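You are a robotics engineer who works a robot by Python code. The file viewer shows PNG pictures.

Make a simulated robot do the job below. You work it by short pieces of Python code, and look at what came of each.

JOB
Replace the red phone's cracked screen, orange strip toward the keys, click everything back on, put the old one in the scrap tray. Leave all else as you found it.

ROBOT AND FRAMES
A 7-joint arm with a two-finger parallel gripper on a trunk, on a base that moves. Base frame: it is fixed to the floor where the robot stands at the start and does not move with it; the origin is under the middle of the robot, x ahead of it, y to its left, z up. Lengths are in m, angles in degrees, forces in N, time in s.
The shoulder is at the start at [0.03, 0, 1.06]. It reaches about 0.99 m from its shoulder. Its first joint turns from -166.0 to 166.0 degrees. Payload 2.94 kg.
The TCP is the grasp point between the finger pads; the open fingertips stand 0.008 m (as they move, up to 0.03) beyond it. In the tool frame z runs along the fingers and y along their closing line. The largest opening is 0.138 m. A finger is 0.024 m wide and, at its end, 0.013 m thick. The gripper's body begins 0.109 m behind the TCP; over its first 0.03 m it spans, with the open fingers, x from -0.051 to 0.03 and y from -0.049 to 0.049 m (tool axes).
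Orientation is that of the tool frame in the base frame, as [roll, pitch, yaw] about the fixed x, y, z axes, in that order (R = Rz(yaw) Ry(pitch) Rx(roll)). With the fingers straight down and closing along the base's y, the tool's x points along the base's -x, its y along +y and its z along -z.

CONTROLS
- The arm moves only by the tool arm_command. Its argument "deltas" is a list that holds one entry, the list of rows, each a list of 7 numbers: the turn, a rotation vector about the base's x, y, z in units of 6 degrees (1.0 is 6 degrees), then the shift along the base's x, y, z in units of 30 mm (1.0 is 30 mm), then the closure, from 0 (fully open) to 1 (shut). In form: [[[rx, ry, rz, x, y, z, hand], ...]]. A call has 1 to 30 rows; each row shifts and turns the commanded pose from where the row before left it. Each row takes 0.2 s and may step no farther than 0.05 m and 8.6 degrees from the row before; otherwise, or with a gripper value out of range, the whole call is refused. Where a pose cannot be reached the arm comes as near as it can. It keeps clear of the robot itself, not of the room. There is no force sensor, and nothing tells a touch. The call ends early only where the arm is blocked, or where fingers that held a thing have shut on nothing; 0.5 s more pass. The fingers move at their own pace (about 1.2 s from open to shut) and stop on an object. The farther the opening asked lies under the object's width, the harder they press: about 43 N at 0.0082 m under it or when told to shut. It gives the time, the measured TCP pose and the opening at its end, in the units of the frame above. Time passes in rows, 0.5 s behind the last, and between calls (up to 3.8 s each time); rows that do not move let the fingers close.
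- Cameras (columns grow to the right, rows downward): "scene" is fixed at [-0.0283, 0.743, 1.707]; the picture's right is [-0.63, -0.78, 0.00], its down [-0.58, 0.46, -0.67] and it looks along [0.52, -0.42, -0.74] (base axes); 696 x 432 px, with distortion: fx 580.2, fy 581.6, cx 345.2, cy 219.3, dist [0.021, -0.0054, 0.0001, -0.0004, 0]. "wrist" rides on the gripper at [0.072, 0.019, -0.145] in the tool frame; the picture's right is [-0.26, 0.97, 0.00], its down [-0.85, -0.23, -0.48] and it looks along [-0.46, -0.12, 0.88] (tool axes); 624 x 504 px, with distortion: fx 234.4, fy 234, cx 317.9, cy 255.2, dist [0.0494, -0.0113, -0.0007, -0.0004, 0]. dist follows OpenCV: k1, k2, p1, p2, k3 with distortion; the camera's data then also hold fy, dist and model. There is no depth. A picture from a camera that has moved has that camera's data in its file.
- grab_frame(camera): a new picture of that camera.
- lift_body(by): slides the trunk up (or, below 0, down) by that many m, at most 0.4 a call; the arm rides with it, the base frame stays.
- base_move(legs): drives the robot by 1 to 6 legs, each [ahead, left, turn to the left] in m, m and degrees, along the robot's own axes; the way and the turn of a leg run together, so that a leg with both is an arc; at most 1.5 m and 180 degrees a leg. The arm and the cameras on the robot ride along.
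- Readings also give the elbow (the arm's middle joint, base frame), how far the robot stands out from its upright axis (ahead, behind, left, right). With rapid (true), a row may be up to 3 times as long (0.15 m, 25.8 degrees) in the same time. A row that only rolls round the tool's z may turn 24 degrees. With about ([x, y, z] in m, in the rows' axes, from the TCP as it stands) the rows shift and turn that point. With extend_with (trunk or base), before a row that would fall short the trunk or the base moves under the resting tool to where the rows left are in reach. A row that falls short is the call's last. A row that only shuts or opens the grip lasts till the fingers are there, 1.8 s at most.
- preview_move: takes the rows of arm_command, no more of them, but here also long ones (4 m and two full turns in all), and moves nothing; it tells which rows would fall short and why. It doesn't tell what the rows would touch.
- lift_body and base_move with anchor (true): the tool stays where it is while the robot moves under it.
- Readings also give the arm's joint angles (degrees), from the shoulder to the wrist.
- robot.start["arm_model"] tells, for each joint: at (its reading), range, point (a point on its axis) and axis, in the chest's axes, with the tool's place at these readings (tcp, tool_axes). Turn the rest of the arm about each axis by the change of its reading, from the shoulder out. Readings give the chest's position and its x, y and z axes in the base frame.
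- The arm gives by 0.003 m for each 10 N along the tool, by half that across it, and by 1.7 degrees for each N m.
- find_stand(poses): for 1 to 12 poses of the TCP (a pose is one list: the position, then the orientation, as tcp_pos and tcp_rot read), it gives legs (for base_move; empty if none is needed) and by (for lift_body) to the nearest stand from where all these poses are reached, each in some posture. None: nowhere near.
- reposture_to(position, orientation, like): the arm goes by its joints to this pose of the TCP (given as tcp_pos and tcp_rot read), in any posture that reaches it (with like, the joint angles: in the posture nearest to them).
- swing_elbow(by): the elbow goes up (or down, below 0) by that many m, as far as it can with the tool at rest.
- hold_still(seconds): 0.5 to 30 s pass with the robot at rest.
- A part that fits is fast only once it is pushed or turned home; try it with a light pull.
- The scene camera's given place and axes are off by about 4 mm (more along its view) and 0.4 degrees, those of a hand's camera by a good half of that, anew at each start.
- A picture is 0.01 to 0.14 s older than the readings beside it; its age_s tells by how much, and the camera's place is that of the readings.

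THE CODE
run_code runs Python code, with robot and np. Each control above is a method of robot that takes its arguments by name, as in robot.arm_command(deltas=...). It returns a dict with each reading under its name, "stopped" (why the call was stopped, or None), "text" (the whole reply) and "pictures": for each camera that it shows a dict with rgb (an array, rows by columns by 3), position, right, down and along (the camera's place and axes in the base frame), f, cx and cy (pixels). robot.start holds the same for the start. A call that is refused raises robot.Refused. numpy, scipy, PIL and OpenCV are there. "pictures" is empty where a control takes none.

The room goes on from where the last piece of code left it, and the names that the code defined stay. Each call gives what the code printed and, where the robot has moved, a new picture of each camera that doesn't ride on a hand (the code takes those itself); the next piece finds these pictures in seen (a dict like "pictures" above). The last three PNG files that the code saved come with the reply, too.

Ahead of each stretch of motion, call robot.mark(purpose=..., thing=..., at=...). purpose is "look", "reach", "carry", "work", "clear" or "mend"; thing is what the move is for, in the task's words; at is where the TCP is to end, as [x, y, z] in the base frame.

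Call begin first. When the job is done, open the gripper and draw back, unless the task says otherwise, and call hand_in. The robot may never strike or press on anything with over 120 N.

Request:
begin()

```text
The code runs in /workdir/runs/start0.
time: 0.0
tcp_pos: [0.4117, -0.0333, 1.0042]
tcp_rot: [180.0, -0.1, -180.0]
opening: 0.1381
joint angles: [5.8, 4.3, 0.8, 114.8, -0.1, 60.9, -4.9]
elbow: [0.0886, -0.0064, 1.4185]
trunk travel left (down, up): [-0.28, 0.174]
robot x, y, heading: [-0.0015, 0.0016, 0.0]
stands out: [0.463, 0.283, 0.283, 0.283]
chest position: [0.0003, -0.0003, 1.0591]
chest axes: [[1.0, 0.0, 0.0], [0.0, 1.0, 0.0], [0.0, 0.0, 1.0]]
at 0 s; pictures: scene
```

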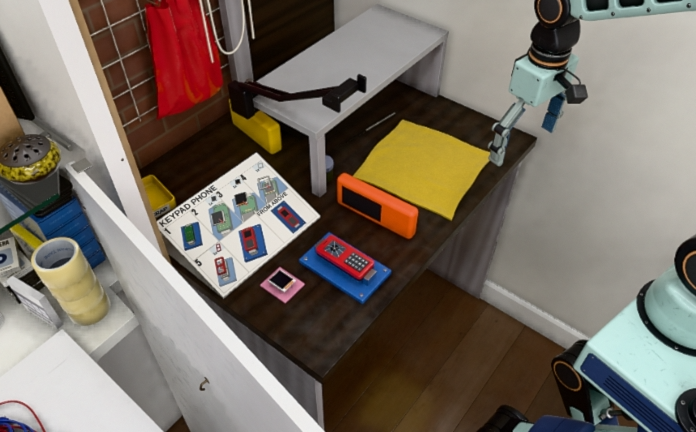

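```python
from PIL import Image
import cv2
print(robot.start.keys())
print(robot.start['arm_model'])
s=robot.grab_frame(camera='scene')['pictures']['scene']
w=robot.grab_frame(camera='wrist')['pictures']['wrist']
print({k:v for k,v in s.items() if k!='rgb'})
print({k:v for k,v in w.items() if k!='rgb'})
def crop(p,box,k,name):
    im=Image.fromarray(p['rgb'] if isinstance(p,dict) else p).crop(box)
    im=im.resize((int(im.width*k),int(im.height*k)),Image.LANCZOS); im.save(name)
crop(s,(130,130,430,330),5,'a.png')
crop(s,(0,0,696,432),2,'b.png')
crop(w,(0,0,624,504),2,'c.png')
```

```text
dict_keys(['stopped', 'text', 'time', 'tcp_pos', 'tcp_rot', 'opening', 'joint angles', 'elbow', 'trunk travel left (down, up)', 'robot x, y, heading', 'stands out', 'chest position', 'chest axes', 'pictures', 'arm_model'])
{'at': [5.78, 4.32, 0.8, 114.81, -0.08, 60.86, -4.94], 'range': [[-164.0, 164.0], [-84.0, 118.0], [-147.0, 147.0], [2.0, 147.0], [-164.0, 164.0], [-115.0, 115.0], [-172.0, 172.0]], 'point': [[0.03, 0.0, -0.14], [0.03, 0.0, 0.0], [0.0381, -0.0008, 0.1077], [0.0909, -0.0057, 0.3564], [0.205, -0.0156, 0.3318], [0.4121, -0.0335, 0.2159], [0.4121, -0.0336, 0.1459]], 'axis': [[0.0, 0.0, -1.0], [0.1007, 0.9949, 0.0], [0.0749, -0.0076, 0.9972], [0.0869, 0.9962, 0.001], [0.8703, -0.0754, -0.4868], [0.0861, 0.9963, -0.0002], [0.0001, -0.0003, -1.0]], 'slides': [False, False, False, False, False, False, False], 'tcp': [0.4121, -0.0336, -0.0561], 'tool_axes': [[-1.0, 0.0001, -0.0001], [0.0001, 1.0, -0.0003], [0.0001, -0.0003, -1.0]]}
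{'position': array([-0.0283,  0.743 ,  1.707 ]), 'right': array([-0.6273, -0.7787,  0.    ]), 'down': array([-0.5758,  0.4639, -0.6733]), 'along': array([ 0.5243, -0.4224, -0.7394]), 'f': 580.2, 'cx': 345.2, 'cy': 219.3, 'fy': 581.6, 'dist': array([ 0.021 , -0.0054,  0.0001, -0.0004,  0.    ]), 'model': 'radial', 'age_s': 0.058}
{'position': array([ 0.3408, -0.0147,  1.1493]), 'right': array([2.629e-01, 9.648e-01, 2.000e-04]), 'down': array([ 0.8489, -0.2315,  0.4751]), 'along': array([ 0.4584, -0.1247, -0.8799]), 'f': 234.4, 'cx': 317.9, 'cy': 255.2, 'fy': 234.0, 'dist': array([ 0.0494, -0.0113, -0.0007, -0.0004,  0.    ]), 'model': 'radial', 'age_s': 0.049}
at 0 s; pictures: a.png, b.png, c.png
```

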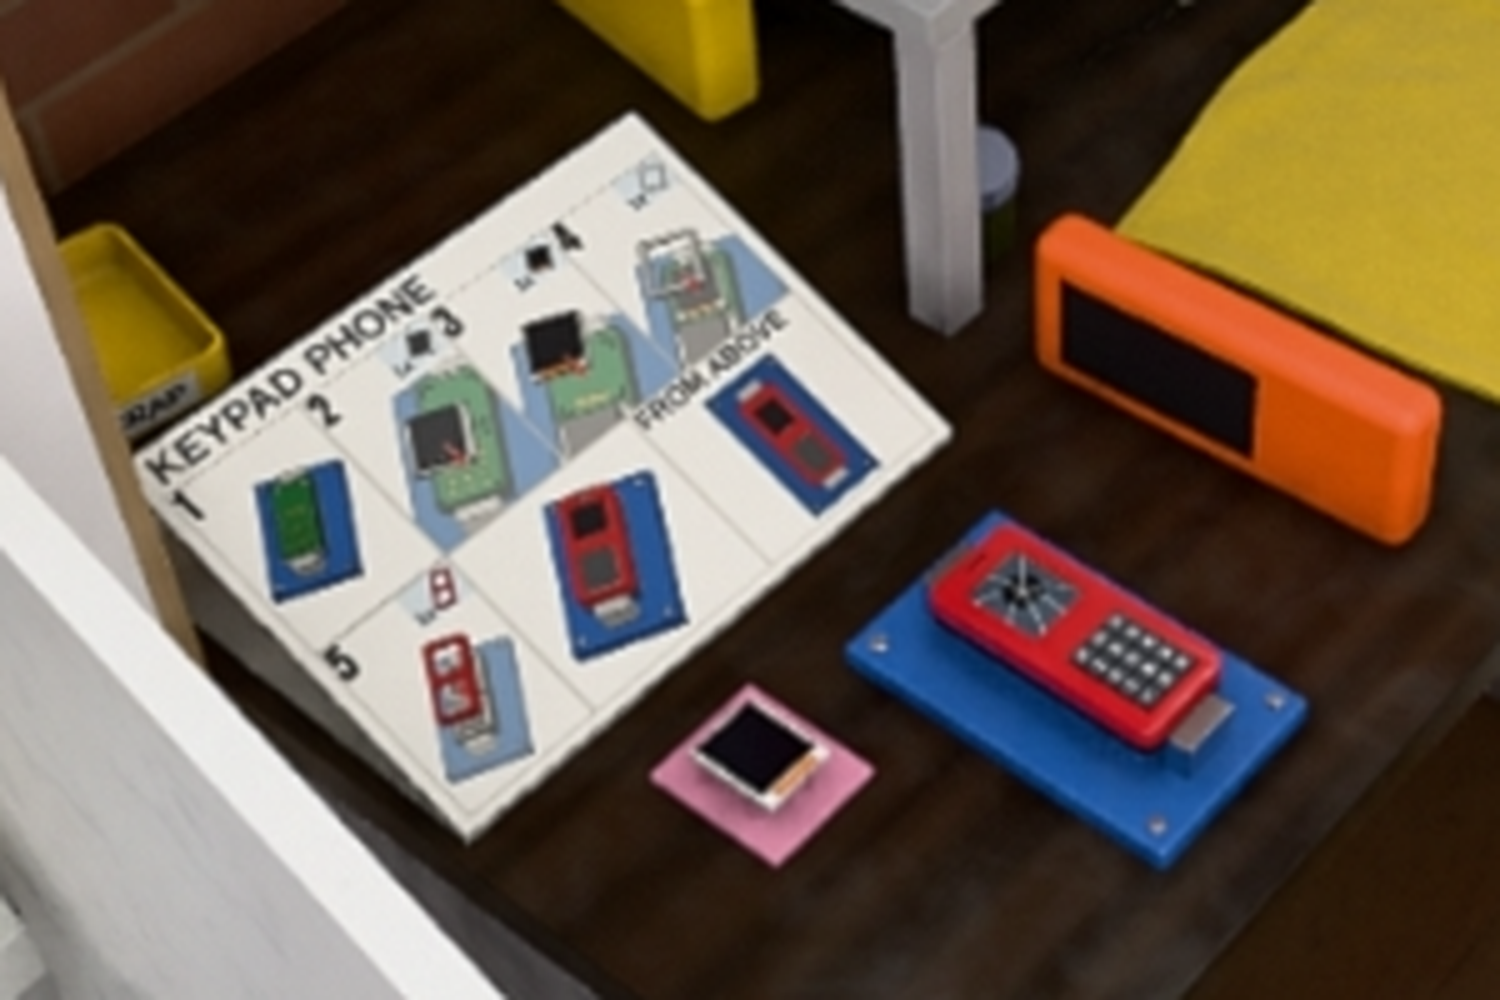

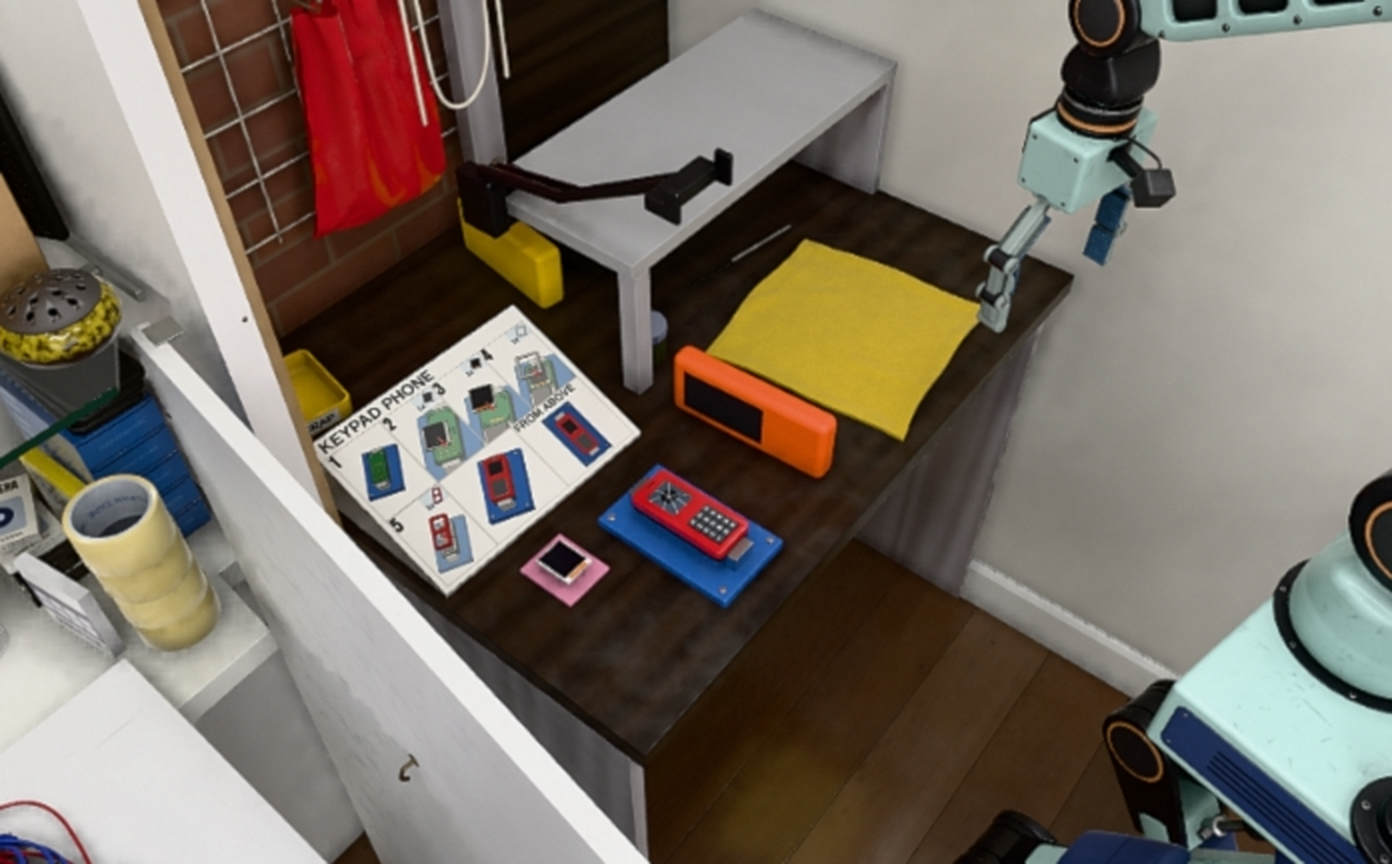

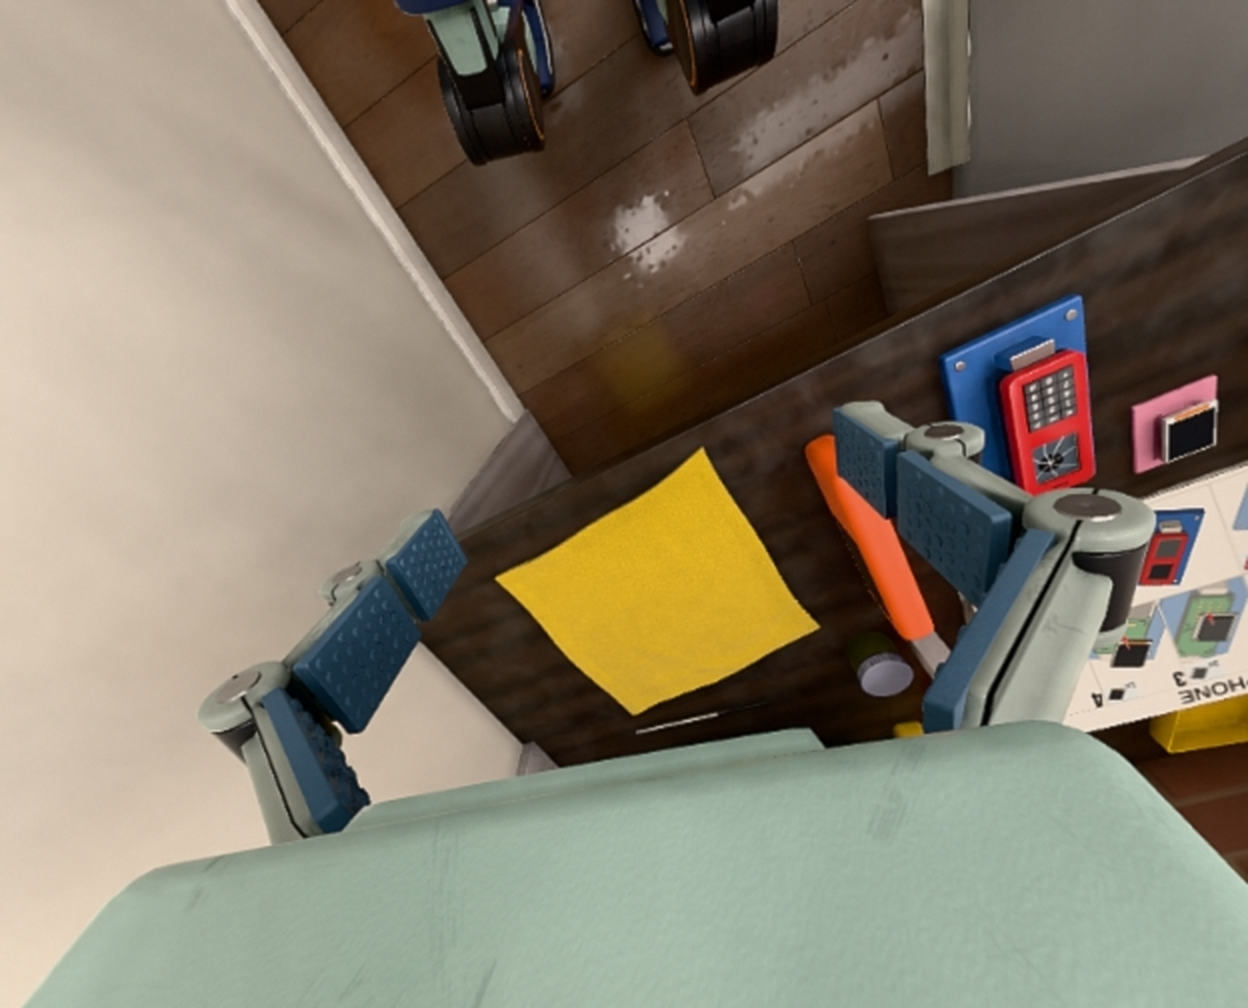

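```python
from scipy.spatial.transform import Rotation as Rot
from PIL import ImageDraw
def K(p): return np.array([[p['f'],0,p['cx']],[0,p.get('fy',p['f']),p['cy']],[0,0,1.]])
def RC(p):
    M=np.array([p['right'],p['down'],p['along']],float).T
    u,_,v=np.linalg.svd(M); return u@v
def ray(p,uv):
    n=cv2.undistortPoints(np.array([[uv]],float),K(p),np.array(p['dist'],float))[0,0]
    d=RC(p)@np.array([n[0],n[1],1.]); return np.array(p['position'],float),d/np.linalg.norm(d)
def onz(p,uv,z):
    o,d=ray(p,uv); return o+d*(z-o[2])/d[2]
def proj(p,X):
    X=np.atleast_2d(np.array(X,float)); c=(X-p['position'])@RC(p)
    return cv2.projectPoints(c,np.zeros(3),np.zeros(3),K(p),np.array(p['dist'],float))[0][:,0]
def tri(obs):
    A=np.zeros((3,3));b=np.zeros(3)
    for p,uv in obs:
        o,d=ray(p,uv);M=np.eye(3)-np.outer(d,d);A+=M;b+=M@o
    X=np.linalg.solve(A,b)
    return X,[np.round(proj(p,X)[0]-uv,1) for p,uv in obs]
def grab(cam,n=6):
    ps=[robot.grab_frame(camera=cam)['pictures'][cam] for i in range(n)]
    p=dict(ps[-1]); p['rgb']=np.mean([q['rgb'].astype(float) for q in ps],0).round().astype(np.uint8); return p
def crop(p,box,k,name,grid=0,pts=None,gamma=1):
    a=p['rgb'] if isinstance(p,dict) else p
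    if gamma!=1: a=(255*(a/255.)**gamma).astype(np.uint8)
    im=Image.fromarray(a).crop(box)
    im=im.resize((int(im.width*k),int(im.height*k)),Image.BICUBIC)
    d=ImageDraw.Draw(im)
    T=lambda u,v:((u-box[0]+.5)*k,(v-box[1]+.5)*k)
    if grid:
        for u in range(-(-box[0]//grid)*grid,box[2],grid):
            x=T(u,0)[0]; d.line([(x,0),(x,8)],fill=(0,255,0)); d.text((x+2,8),str(u),fill=(0,255,0))
            for v in range(-(-box[1]//grid)*grid,box[3],grid):
                y=T(0,v)[1]; d.ellipse([x-1,y-1,x+1,y+1],fill=(0,255,0))
        for v in range(-(-box[1]//grid)*grid,box[3],grid):
            y=T(0,v)[1]; d.line([(0,y),(8,y)],fill=(0,255,0)); d.text((10,y-4),str(v),fill=(0,255,0))
    if pts is not None:
        for poly in pts:
            q=[T(*x) for x in proj(p,poly)]
            if len(q)>1: d.line(q+[q[0]],fill=(0,255,255))
            else: d.ellipse([q[0][0]-3,q[0][1]-3,q[0][0]+3,q[0][1]+3],outline=(0,255,255))
    im.save(name)
np.set_printoptions(precision=4,suppress=True)
s0=grab('scene');w0=grab('wrist')
print(robot.grab_frame(camera='scene')['text'])
crop(s0,(250,215,400,315),9,'a.png',10)
crop(w0,(455,135,624,260),8,'b.png',10)
crop(s0,(135,145,325,305),7,'c.png',10)
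```

```text
taken
at 0 s; pictures: a.png, b.png, c.png
```

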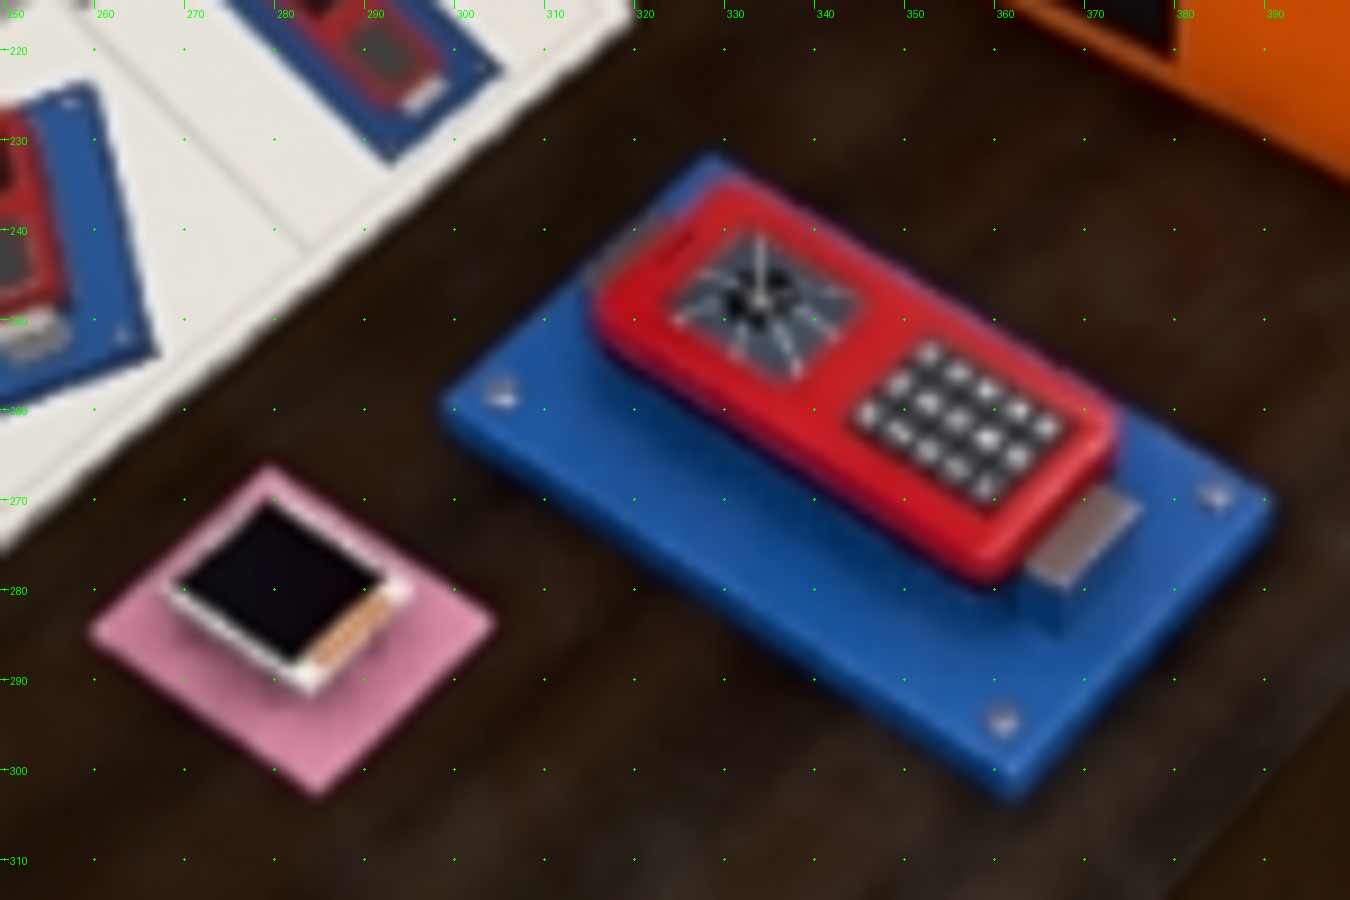

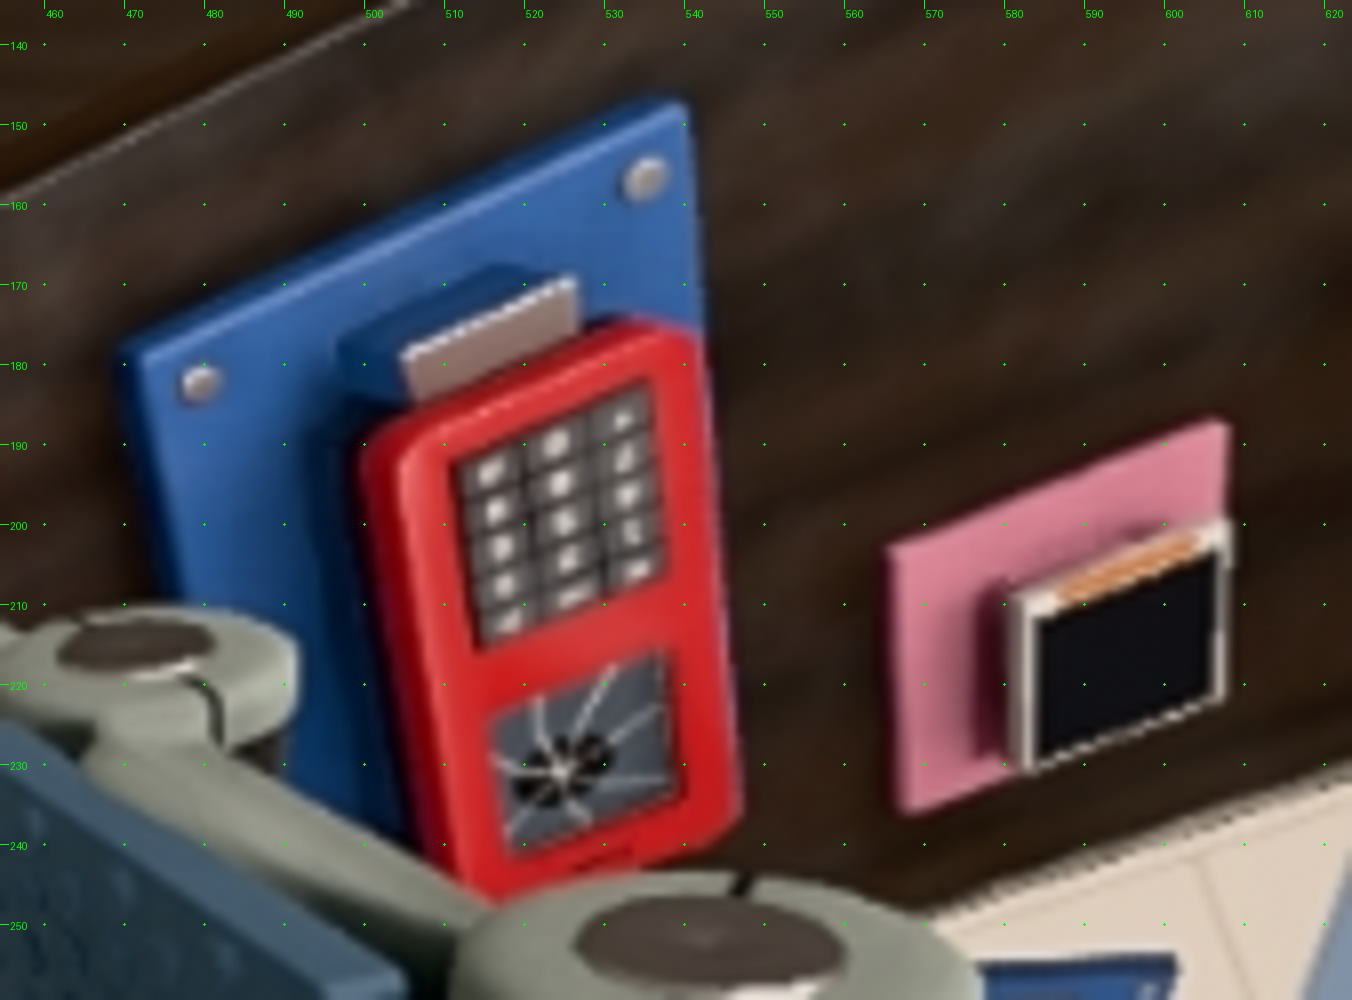

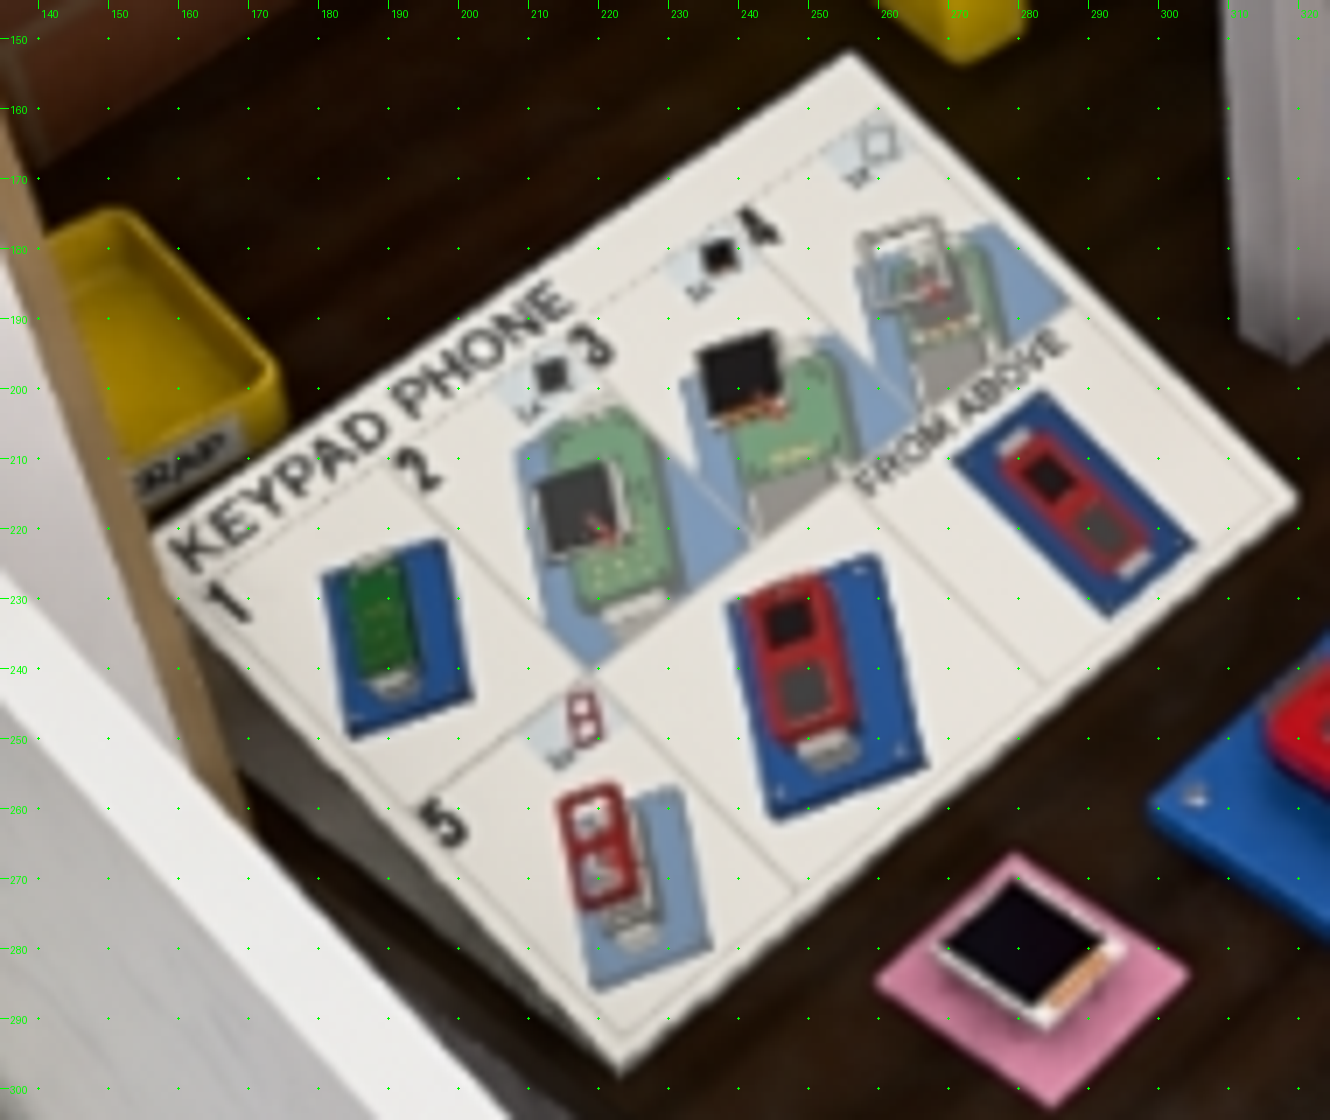

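```python
P={'screwNL':((361,294.7),(535.2,156.7)),'screwNR':((384.8,269.6),(479.6,182.4)),
'crack':((334,247.6),(524.6,230.7)),'pinkNL':((284.7,303.2),(608.3,186.7)),'pinkNR':((304.8,283.7),(565.6,202.8)),'pinkFR':((279.3,266),(567,236.5)),
'scrNL':((284,291.3),(608.5,199.2)),'scrNR':((295.6,280),(582,208.7)),'scrFR':((279.5,268.3),(582.8,231.2)),'scrFL':((267,279.3),(607.6,222)),
'keyNL':((359,268.7),(532.4,186.7)),'keyNR':((366,262),(515.8,193.3)),'keyFR':((352.7,253.6),(518,212.3)),'keyFL':((345.8,260.4),(534,205.6)),
'clampNL':((367.5,280),(526.3,169.3)),'clampNR':((376.3,271),(504.7,179))}
for k,(a,b) in P.items(): print(k,*tri([(s0,a),(w0,b)]))
```

```text
screwNL [0.4729 0.2978 0.7472] [array([0.3, 0.4]), array([0.2, 0.6])]
screwNR [0.49   0.2194 0.7477] [array([0.3, 0.3]), array([0.2, 0.5])]
crack [0.5839 0.2787 0.7746] [array([0.4, 0.6]), array([0.3, 0.8])]
pinkNL [0.5581 0.4251 0.7379] [array([0.1, 0.2]), array([0.1, 0.3])]
pinkNR [0.5704 0.3659 0.7377] [array([0.4, 0.6]), array([0.3, 0.8])]
pinkFR [0.6402 0.3811 0.7384] [array([0.4, 0.7]), array([0.3, 0.9])]
scrNL [0.5729 0.4151 0.7531] [array([0.2, 0.3]), array([0.1, 0.4])]
scrNR [0.5809 0.3805 0.7518] [array([0.4, 0.6]), array([0.3, 0.8])]
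scrFR [0.6249 0.3898 0.7536] [array([0.3, 0.6]), array([0.3, 0.8])]
scrFL [0.6175 0.4253 0.7534] [array([0.4, 0.7]), array([0.3, 0.9])]
keyNL [0.5066 0.2757 0.7795] [array([0.3, 0.4]), array([0.2, 0.7])]
keyNR [0.5106 0.2538 0.7795] [array([0.4, 0.5]), array([0.3, 0.7])]
keyFR [0.5442 0.261  0.7794] [array([0.4, 0.6]), array([0.3, 0.9])]
keyFL [0.5393 0.283  0.7792] [array([0.4, 0.6]), array([0.3, 0.9])]
clampNL [0.4822 0.2736 0.766 ] [array([0.3, 0.4]), array([0.2, 0.6])]
clampNR [0.4884 0.245  0.7656] [array([0.3, 0.3]), array([0.2, 0.5])]
at 0 s; pictures: none, as the robot has not moved
```

```python
def ortho(p,z,c,half,res,name=None,yaw=0,grid=0.01,gamma=1,polys=None):
    # picture up = local +x, picture left = local +y
    hx,hy=half
    nx=int(2*hx/res);ny=int(2*hy/res)
    a=hx-(np.arange(nx)+.5)*res;b=hy-(np.arange(ny)+.5)*res
    A,B=np.meshgrid(a,b,indexing='ij');cs,sn=np.cos(np.radians(yaw)),np.sin(np.radians(yaw))
    X=np.stack([c[0]+A*cs-B*sn,c[1]+A*sn+B*cs,np.full_like(A,z)],-1).reshape(-1,3)
    cc=(X-p['position'])@RC(p); x=cc[:,0]/cc[:,2];y=cc[:,1]/cc[:,2];r2=x*x+y*y;k1,k2,p1,p2,k3=p['dist']
    f=1+k1*r2+k2*r2*r2
    u=(x*f+2*p1*x*y+p2*(r2+2*x*x))*p['f']+p['cx'];v=(y*f+p1*(r2+2*y*y)+2*p2*x*y)*p['fy']+p['cy']
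    u[(cc[:,2]<=0)|(r2>4)]=-10
    im=cv2.remap(p['rgb'],u.reshape(nx,ny).astype(np.float32),v.reshape(nx,ny).astype(np.float32),cv2.INTER_CUBIC)
    if name:
        I=Image.fromarray((255*(im/255.)**gamma).astype(np.uint8));d=ImageDraw.Draw(I)
        if grid:
            for i in range(-int(hx/grid),int(hx/grid)+1):
                yy=(hx-i*grid)/res; d.text((2,yy-5),str(round(i*grid*1000)),fill=(0,255,0))
                for j in range(-int(hy/grid),int(hy/grid)+1):
                    xx=(hy-j*grid)/res; d.ellipse([xx-1,yy-1,xx+1,yy+1],fill=(0,255,0))
                    if i==0: d.text((xx-6,2),str(round(j*grid*1000)),fill=(0,255,0))
        for poly in polys or []:
            q=[((hy-b_)/res,(hx-a_)/res) for a_,b_ in poly]; d.line(q+[q[0]],fill=(0,255,255))
        I.save(name)
    return im
ortho(s0,0.736,(0.6,0.2),(0.45,0.5),0.0008,'a.png',grid=0.05,gamma=0.6)
crop(w0,(380,60,624,400),4,'b.png',20,gamma=0.7)
crop(s0,(40,60,340,300),4.5,'c.png',20,gamma=0.7)
```

```text
at 0 s; pictures: a.png, b.png, c.png
```

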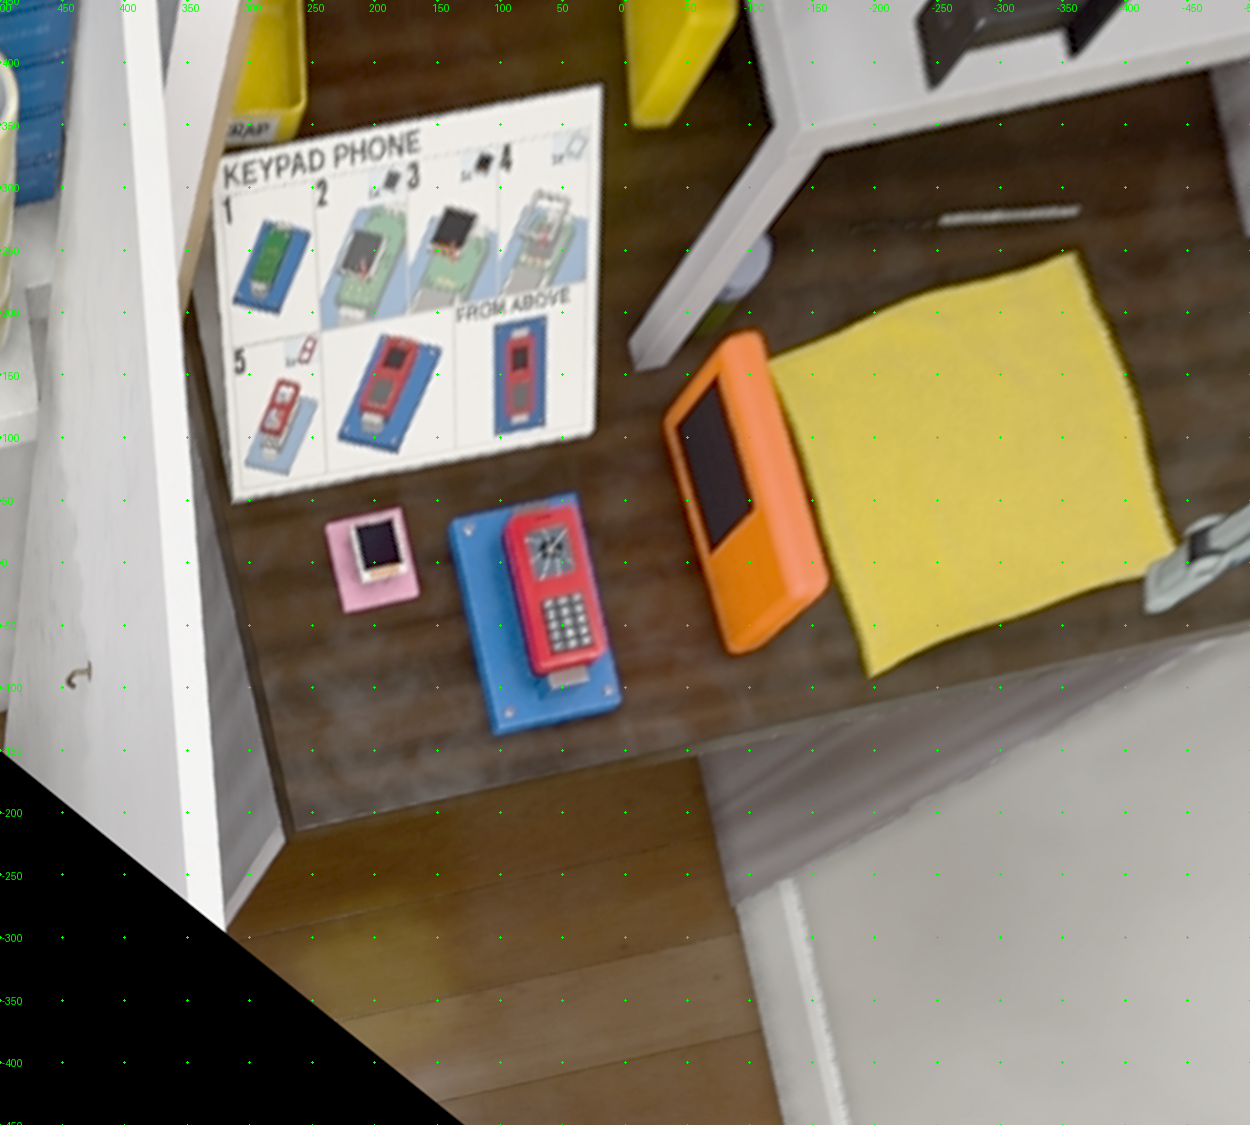

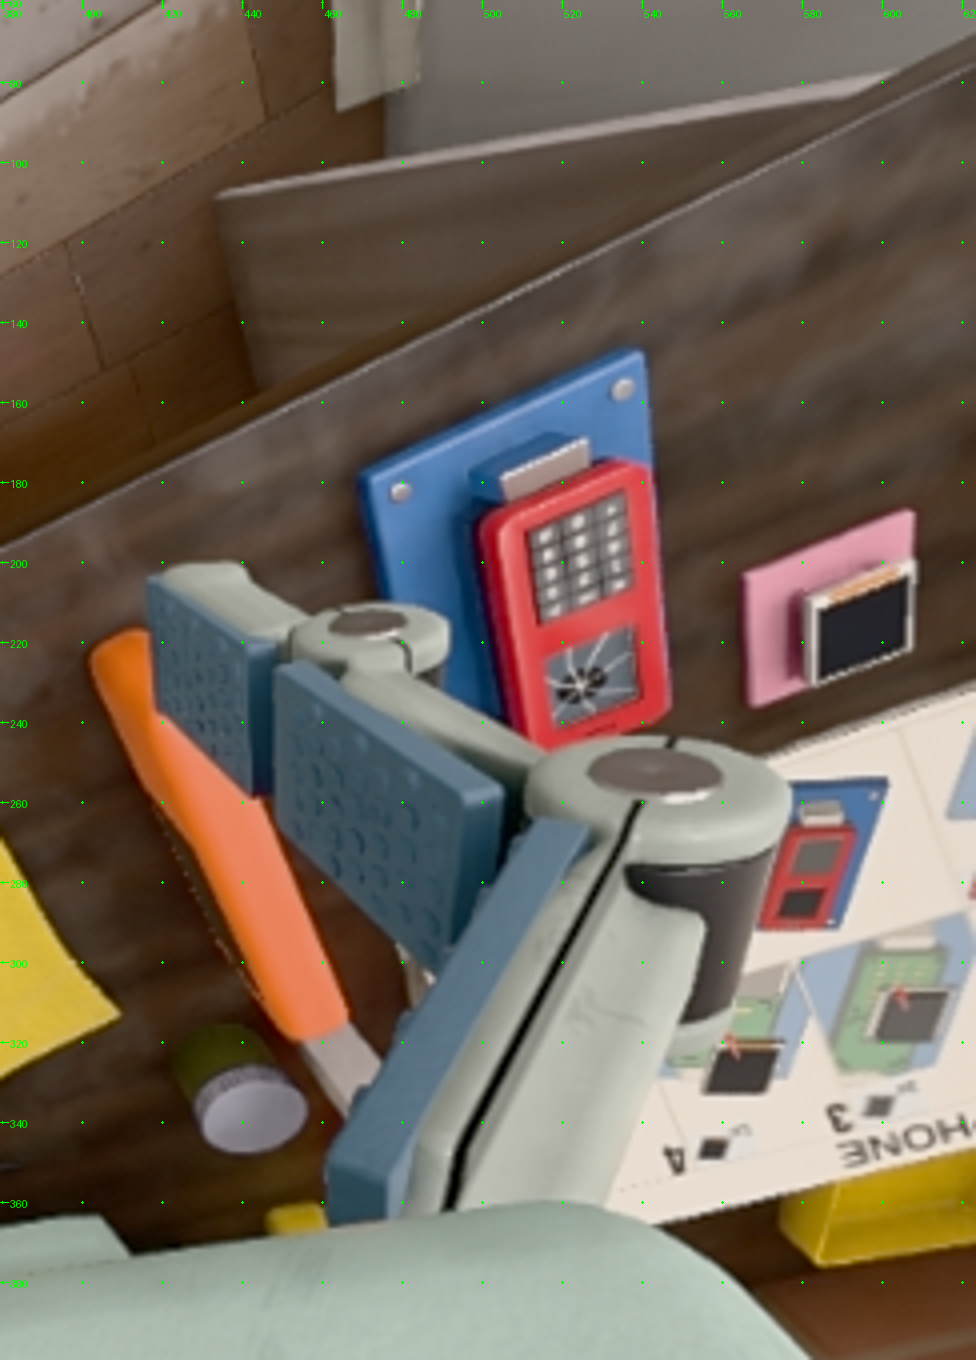

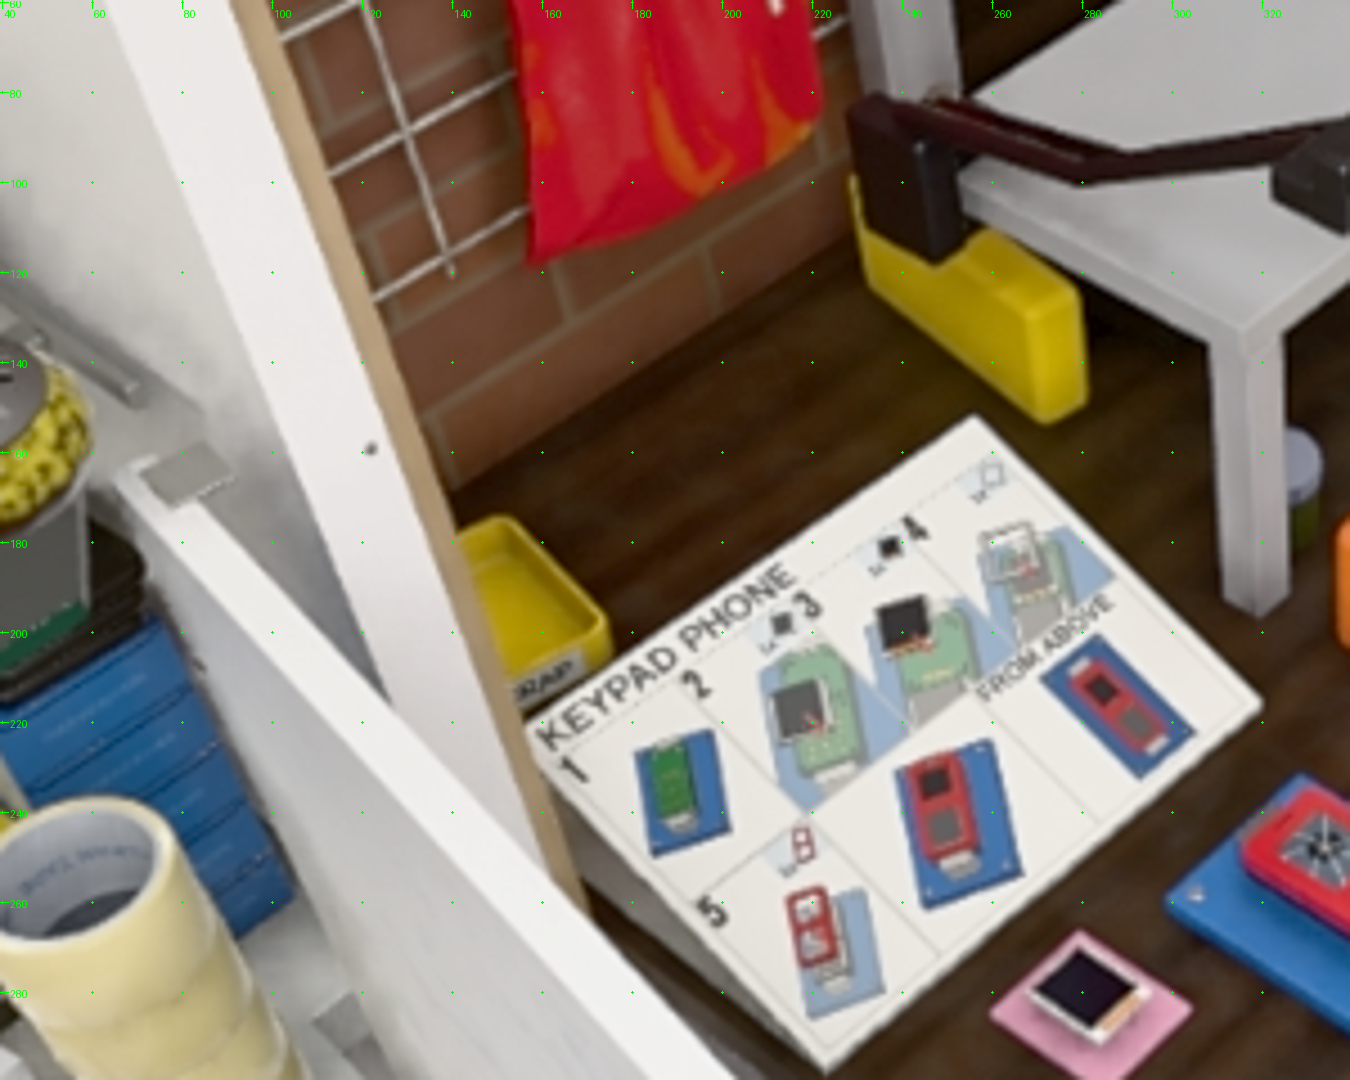

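```python
crop(s0,(220,55,390,150),8,'a.png',10,gamma=0.55)
for z in (0.9,0.95,1.0,1.05,1.1,1.2): print(z,onz(s0,(345,92),z),onz(s0,(283,97),z),onz(s0,(245,83),z))
print('leg',onz(s0,(318,196),0.736))
for z in (0.85,0.88,0.9,0.92): print(z,onz(s0,(316,133),z),onz(s0,(253,97),z))
print('partition foot',onz(w0,(477,97),0),onz(w0,(484,82),0),onz(w0,(484,5),0),onz(w0,(435,108),0))
for z in (1.0,1.1,1.2,1.3): print('part top',z,onz(s0,(78,172),z),onz(s0,(322,430),z))
print('panel',onz(s0,(171,263),.736))
print('table',onz(s0,(323,379),.736),onz(s0,(536,138),.736),onz(s0,(141,168),.736),onz(s0,(228,113),.736))
```

```text
0.9 [0.8581 0.0295 0.9   ] [0.9331 0.154  0.9   ] [1.0356 0.1929 0.9   ]
0.95 [0.8032 0.0737 0.95  ] [0.8735 0.1905 0.95  ] [0.9697 0.2269 0.95  ]
1.0 [0.7482 0.1179 1.    ] [0.814 0.227 1.   ] [0.9038 0.261  1.    ]
1.05 [0.6933 0.1621 1.05  ] [0.7544 0.2635 1.05  ] [0.8378 0.2951 1.05  ]
1.1 [0.6384 0.2063 1.1   ] [0.6948 0.3    1.1   ] [0.7719 0.3292 1.1   ]
1.2 [0.5286 0.2947 1.2   ] [0.5757 0.373  1.2   ] [0.6401 0.3974 1.2   ]
leg [0.7578 0.1917 0.736 ]
0.85 [0.831  0.1373 0.85  ] [1.0389 0.1752 0.85  ]
0.88 [0.8009 0.1585 0.88  ] [1.0016 0.195  0.88  ]
0.9 [0.7809 0.1726 0.9   ] [0.9767 0.2083 0.9   ]
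0.92 [0.7608 0.1868 0.92  ] [0.9518 0.2215 0.92  ]
partition foot [0.4149 0.6225 0.    ] [0.3721 0.645  0.    ] [0.1486 0.6284 0.    ] [0.4061 0.4632 0.    ]
part top 1.0 [0.8579 0.6366 1.    ] [0.2173 0.582  1.    ]
part top 1.1 [0.7325 0.6517 1.1   ] [0.1825 0.6048 1.1   ]
part top 1.2 [0.6072 0.6667 1.2   ] [0.1478 0.6275 1.2   ]
part top 1.3 [0.4819 0.6818 1.3   ] [0.1131 0.6503 1.3   ]
panel [0.7942 0.5533 0.736 ]
table [0.382 0.464 0.736] [ 0.5715 -0.3741  0.736 ] [1.1067 0.4718 0.736 ] [1.1621 0.1918 0.736 ]
at 0 s; pictures: a.png
```

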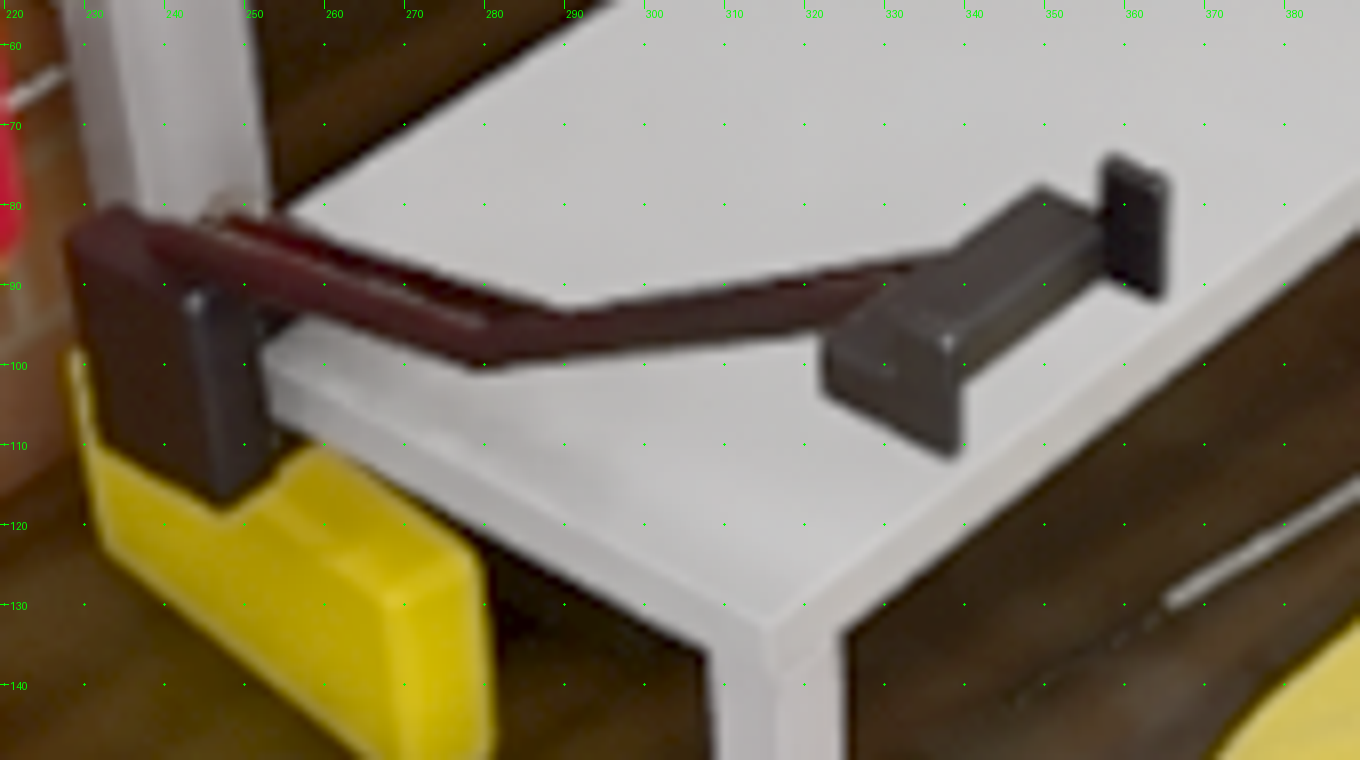

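```python
R0=np.diag([-1.,1,-1])
def Ryaw(y,tilt=0): return Rot.from_euler('z',y,degrees=True).as_matrix()@Rot.from_euler('y',-tilt,degrees=True).as_matrix()@R0
st=dict(p=np.array(robot.start['tcp_pos']),R=Rot.from_euler('xyz',robot.start['tcp_rot'],degrees=True).as_matrix(),h=0.)
log=[]
def rows_for(way):
    p,R=st['p'].copy(),st['R'].copy();rows=[]
    for q,Q,h in way:
        rows.append([*(Rot.from_matrix(Q@R.T).as_rotvec(degrees=True)/6),*((q-p)/0.03),float(h)]);p,R=q,Q
    return [[float(x) for x in r] for r in rows]
def send(way,**kw):
    r=robot.arm_command(deltas=[rows_for(way)],**kw)
    st.update(p=np.array(way[-1][0],float),R=way[-1][1],h=way[-1][2]);log.append(r)
    print('n',len(way),'t',r['time'],'cmd',st['p'],'meas',r['tcp_pos'],r['tcp_rot'],'open',r['opening'],'stopped',r['stopped'])
    return r
def line(p,R=None,h=None,step=0.035,frm=None,n=None,ease=True):
    p0,Ra,h0=frm or (st['p'],st['R'],st['h']);p=np.array(p,float);R=Ra if R is None else R;h=h0 if h is None else h
    rv=Rot.from_matrix(R@Ra.T).as_rotvec()
    n=n or max(1,int(np.ceil((1.3 if ease else 1)*max(np.linalg.norm(p-p0)/step,np.degrees(np.linalg.norm(rv))/6))))
    out=[]
    for i in range(1,n+1):
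        t=i/n; s_=0.4*t+0.6*(3*t*t-2*t**3) if ease else t
        out.append((p0+(p-p0)*s_,Rot.from_rotvec(rv*s_).as_matrix()@Ra,h0+(h-h0)*t))
    return out
def curve(pts,R=None,h=None,step=0.035,rad=0.03,frm=None,turn=(0,1),hspan=(0,1)):
    p0,Ra,h0=frm or (st['p'],st['R'],st['h']);R=Ra if R is None else R;h=h0 if h is None else h
    Pn=[np.array(p0,float)]+[np.array(q,float) for q in pts];D=[Pn[0]]
    for a,b,c in zip(Pn,Pn[1:],Pn[2:]):
        la,lc=np.linalg.norm(a-b),np.linalg.norm(c-b)
        A=b+(a-b)/la*min(rad,la/2);C=b+(c-b)/lc*min(rad,lc/2)
        D+=[(1-t)**2*A+2*t*(1-t)*b+t*t*C for t in np.linspace(0,1,15)]
    D=np.array(D+[Pn[-1]]);S=np.r_[0,np.cumsum(np.linalg.norm(np.diff(D,axis=0),axis=1))]
    rv=Rot.from_matrix(R@Ra.T).as_rotvec()
    n=max(2,int(np.ceil(1.4*max(S[-1]/step,np.degrees(np.linalg.norm(rv))/6/(turn[1]-turn[0])))));out=[]
    for i in range(1,n+1):
        t=i/n;s_=0.2*t+0.8*(3*t*t-2*t**3)
        f=np.clip((s_-turn[0])/(turn[1]-turn[0]),0,1);g=np.clip((s_-hspan[0])/(hspan[1]-hspan[0]),0,1)
        out.append((np.array([np.interp(s_*S[-1],S,D[:,k]) for k in range(3)]),Rot.from_rotvec(rv*f).as_matrix()@Ra,h0+(h-h0)*g))
    return out
cc=np.mean([onz(s0,u,0.778) for u in [(313.5,247),(330,233),(375,260.5),(359,277.5)]],0);print(cc)
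robot.mark(purpose='reach',thing="red phone's cover",at=[0.55,0.272,0.795])
r=send(curve([[0.55,0.272,0.94],[0.55,0.272,0.87]],Ryaw(12.3),0.45,step=0.045,rad=0.08,turn=(0,.85),hspan=(0,.85)))
print(r['text'])
w1=grab('wrist');crop(w1,(0,0,624,504),2.2,'a.png')
```

```text
[0.5569 0.2747 0.778 ]
n 13 t 3.1 cmd [0.55  0.272 0.87 ] meas [0.55, 0.2727, 0.8713] [179.9, 0.0, -167.9] open 0.0764 stopped None
time: 3.1
tcp_pos: [0.55, 0.2727, 0.8713]
tcp_rot: [179.9, 0.0, -167.9]
opening: 0.0764
joint angles: [-21.2, 43.7, 10.2, 78.5, -8.2, 58.6, 20.8]
elbow: [0.2813, 0.1019, 1.2988]
joints allow a turn about the tool's z of: [190.0, -220.0]
trunk travel left (down, up): [-0.28, 0.174]
robot x, y, heading: [-0.0015, 0.0016, 0.0]
stands out: [0.604, 0.283, 0.333, 0.283]
chest position: [0.0003, -0.0003, 1.0591]
chest axes: [[1.0, 0.0, 0.0], [0.0, 1.0, 0.0], [0.0, 0.0, 1.0]]
at 3 s; pictures: scene, a.png
```

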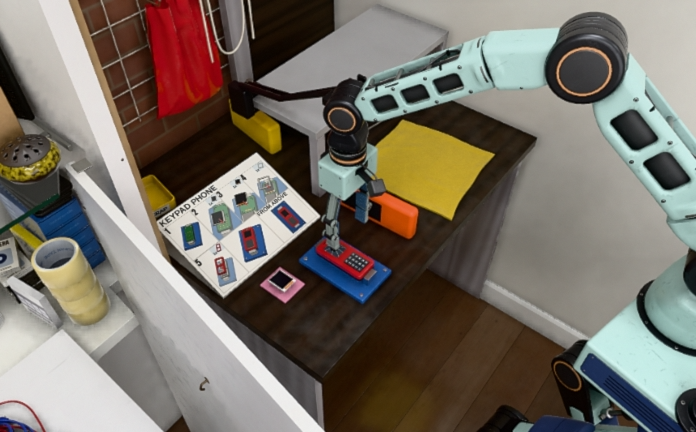

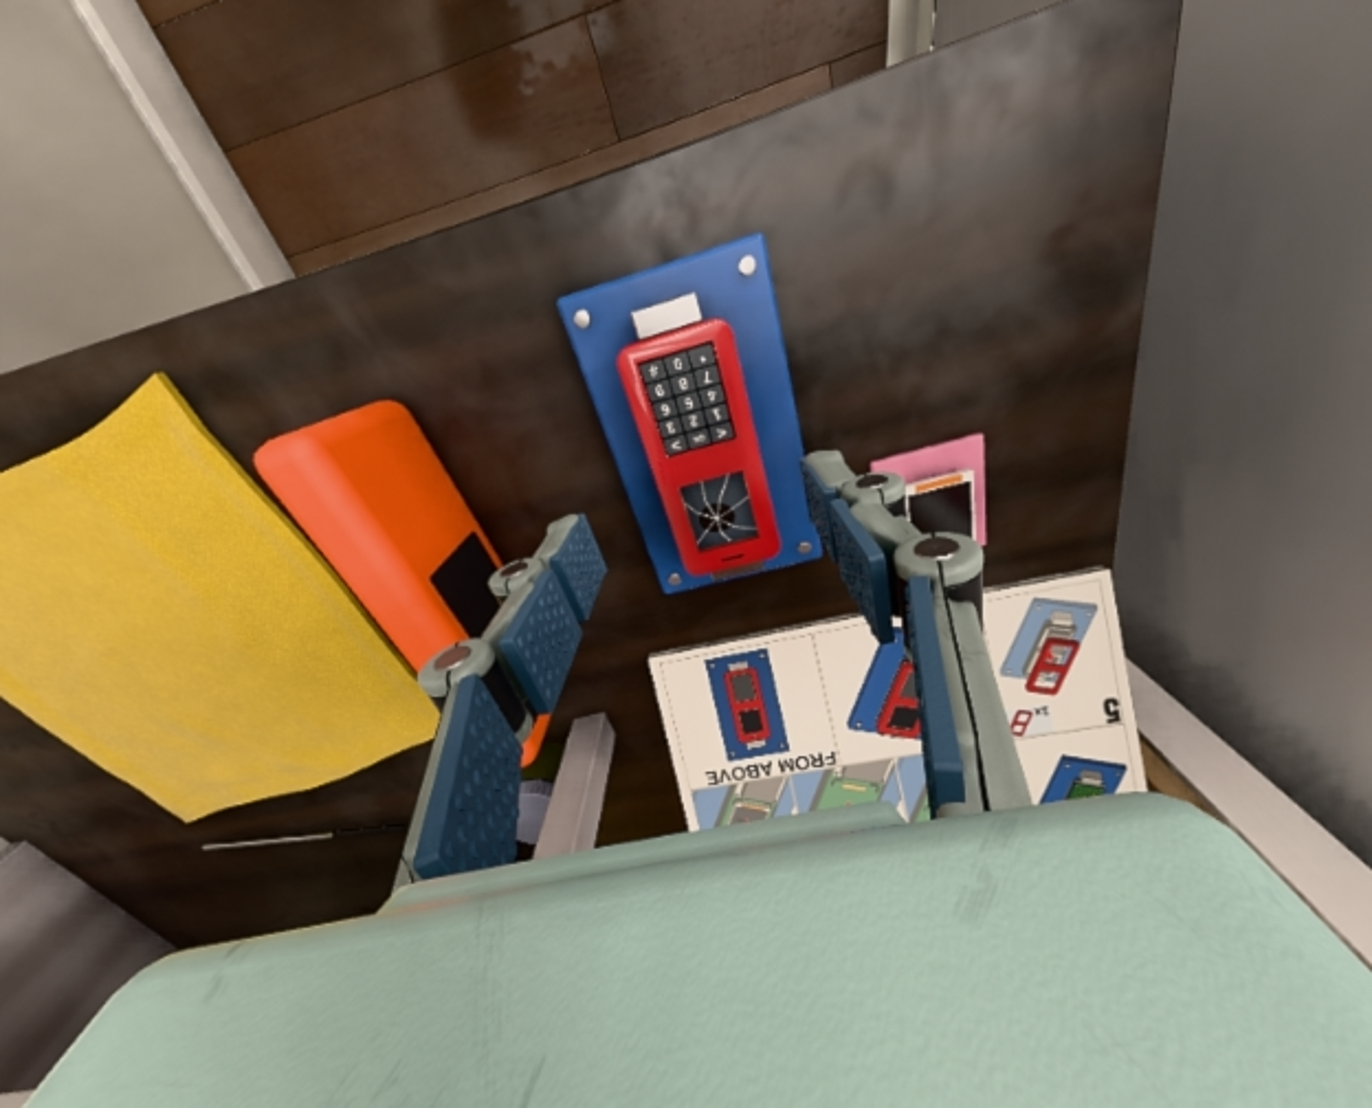

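```python
s1=grab('scene');r1=r
crop(w1,(240,95,390,280),7,'a.png',10)
crop(w1,(215,190,425,300),7,'b.png',10,gamma=.7)
crop(s1,(305,180,390,270),13,'c.png',10,gamma=.7)
print({k:v for k,v in w1.items() if k!='rgb'})
```

```text
{'position': array([0.4765, 0.2757, 1.0175]), 'right': array([0.0545, 0.9985, 0.0001]), 'down': array([ 0.878 , -0.0479,  0.4763]), 'along': array([ 0.4755, -0.0259, -0.8793]), 'f': 234.4, 'cx': 317.9, 'cy': 255.2, 'fy': 234.0, 'dist': array([ 0.0494, -0.0113, -0.0007, -0.0004,  0.    ]), 'model': 'radial', 'age_s': 0.047}
at 3 s; pictures: a.png, b.png, c.png
```

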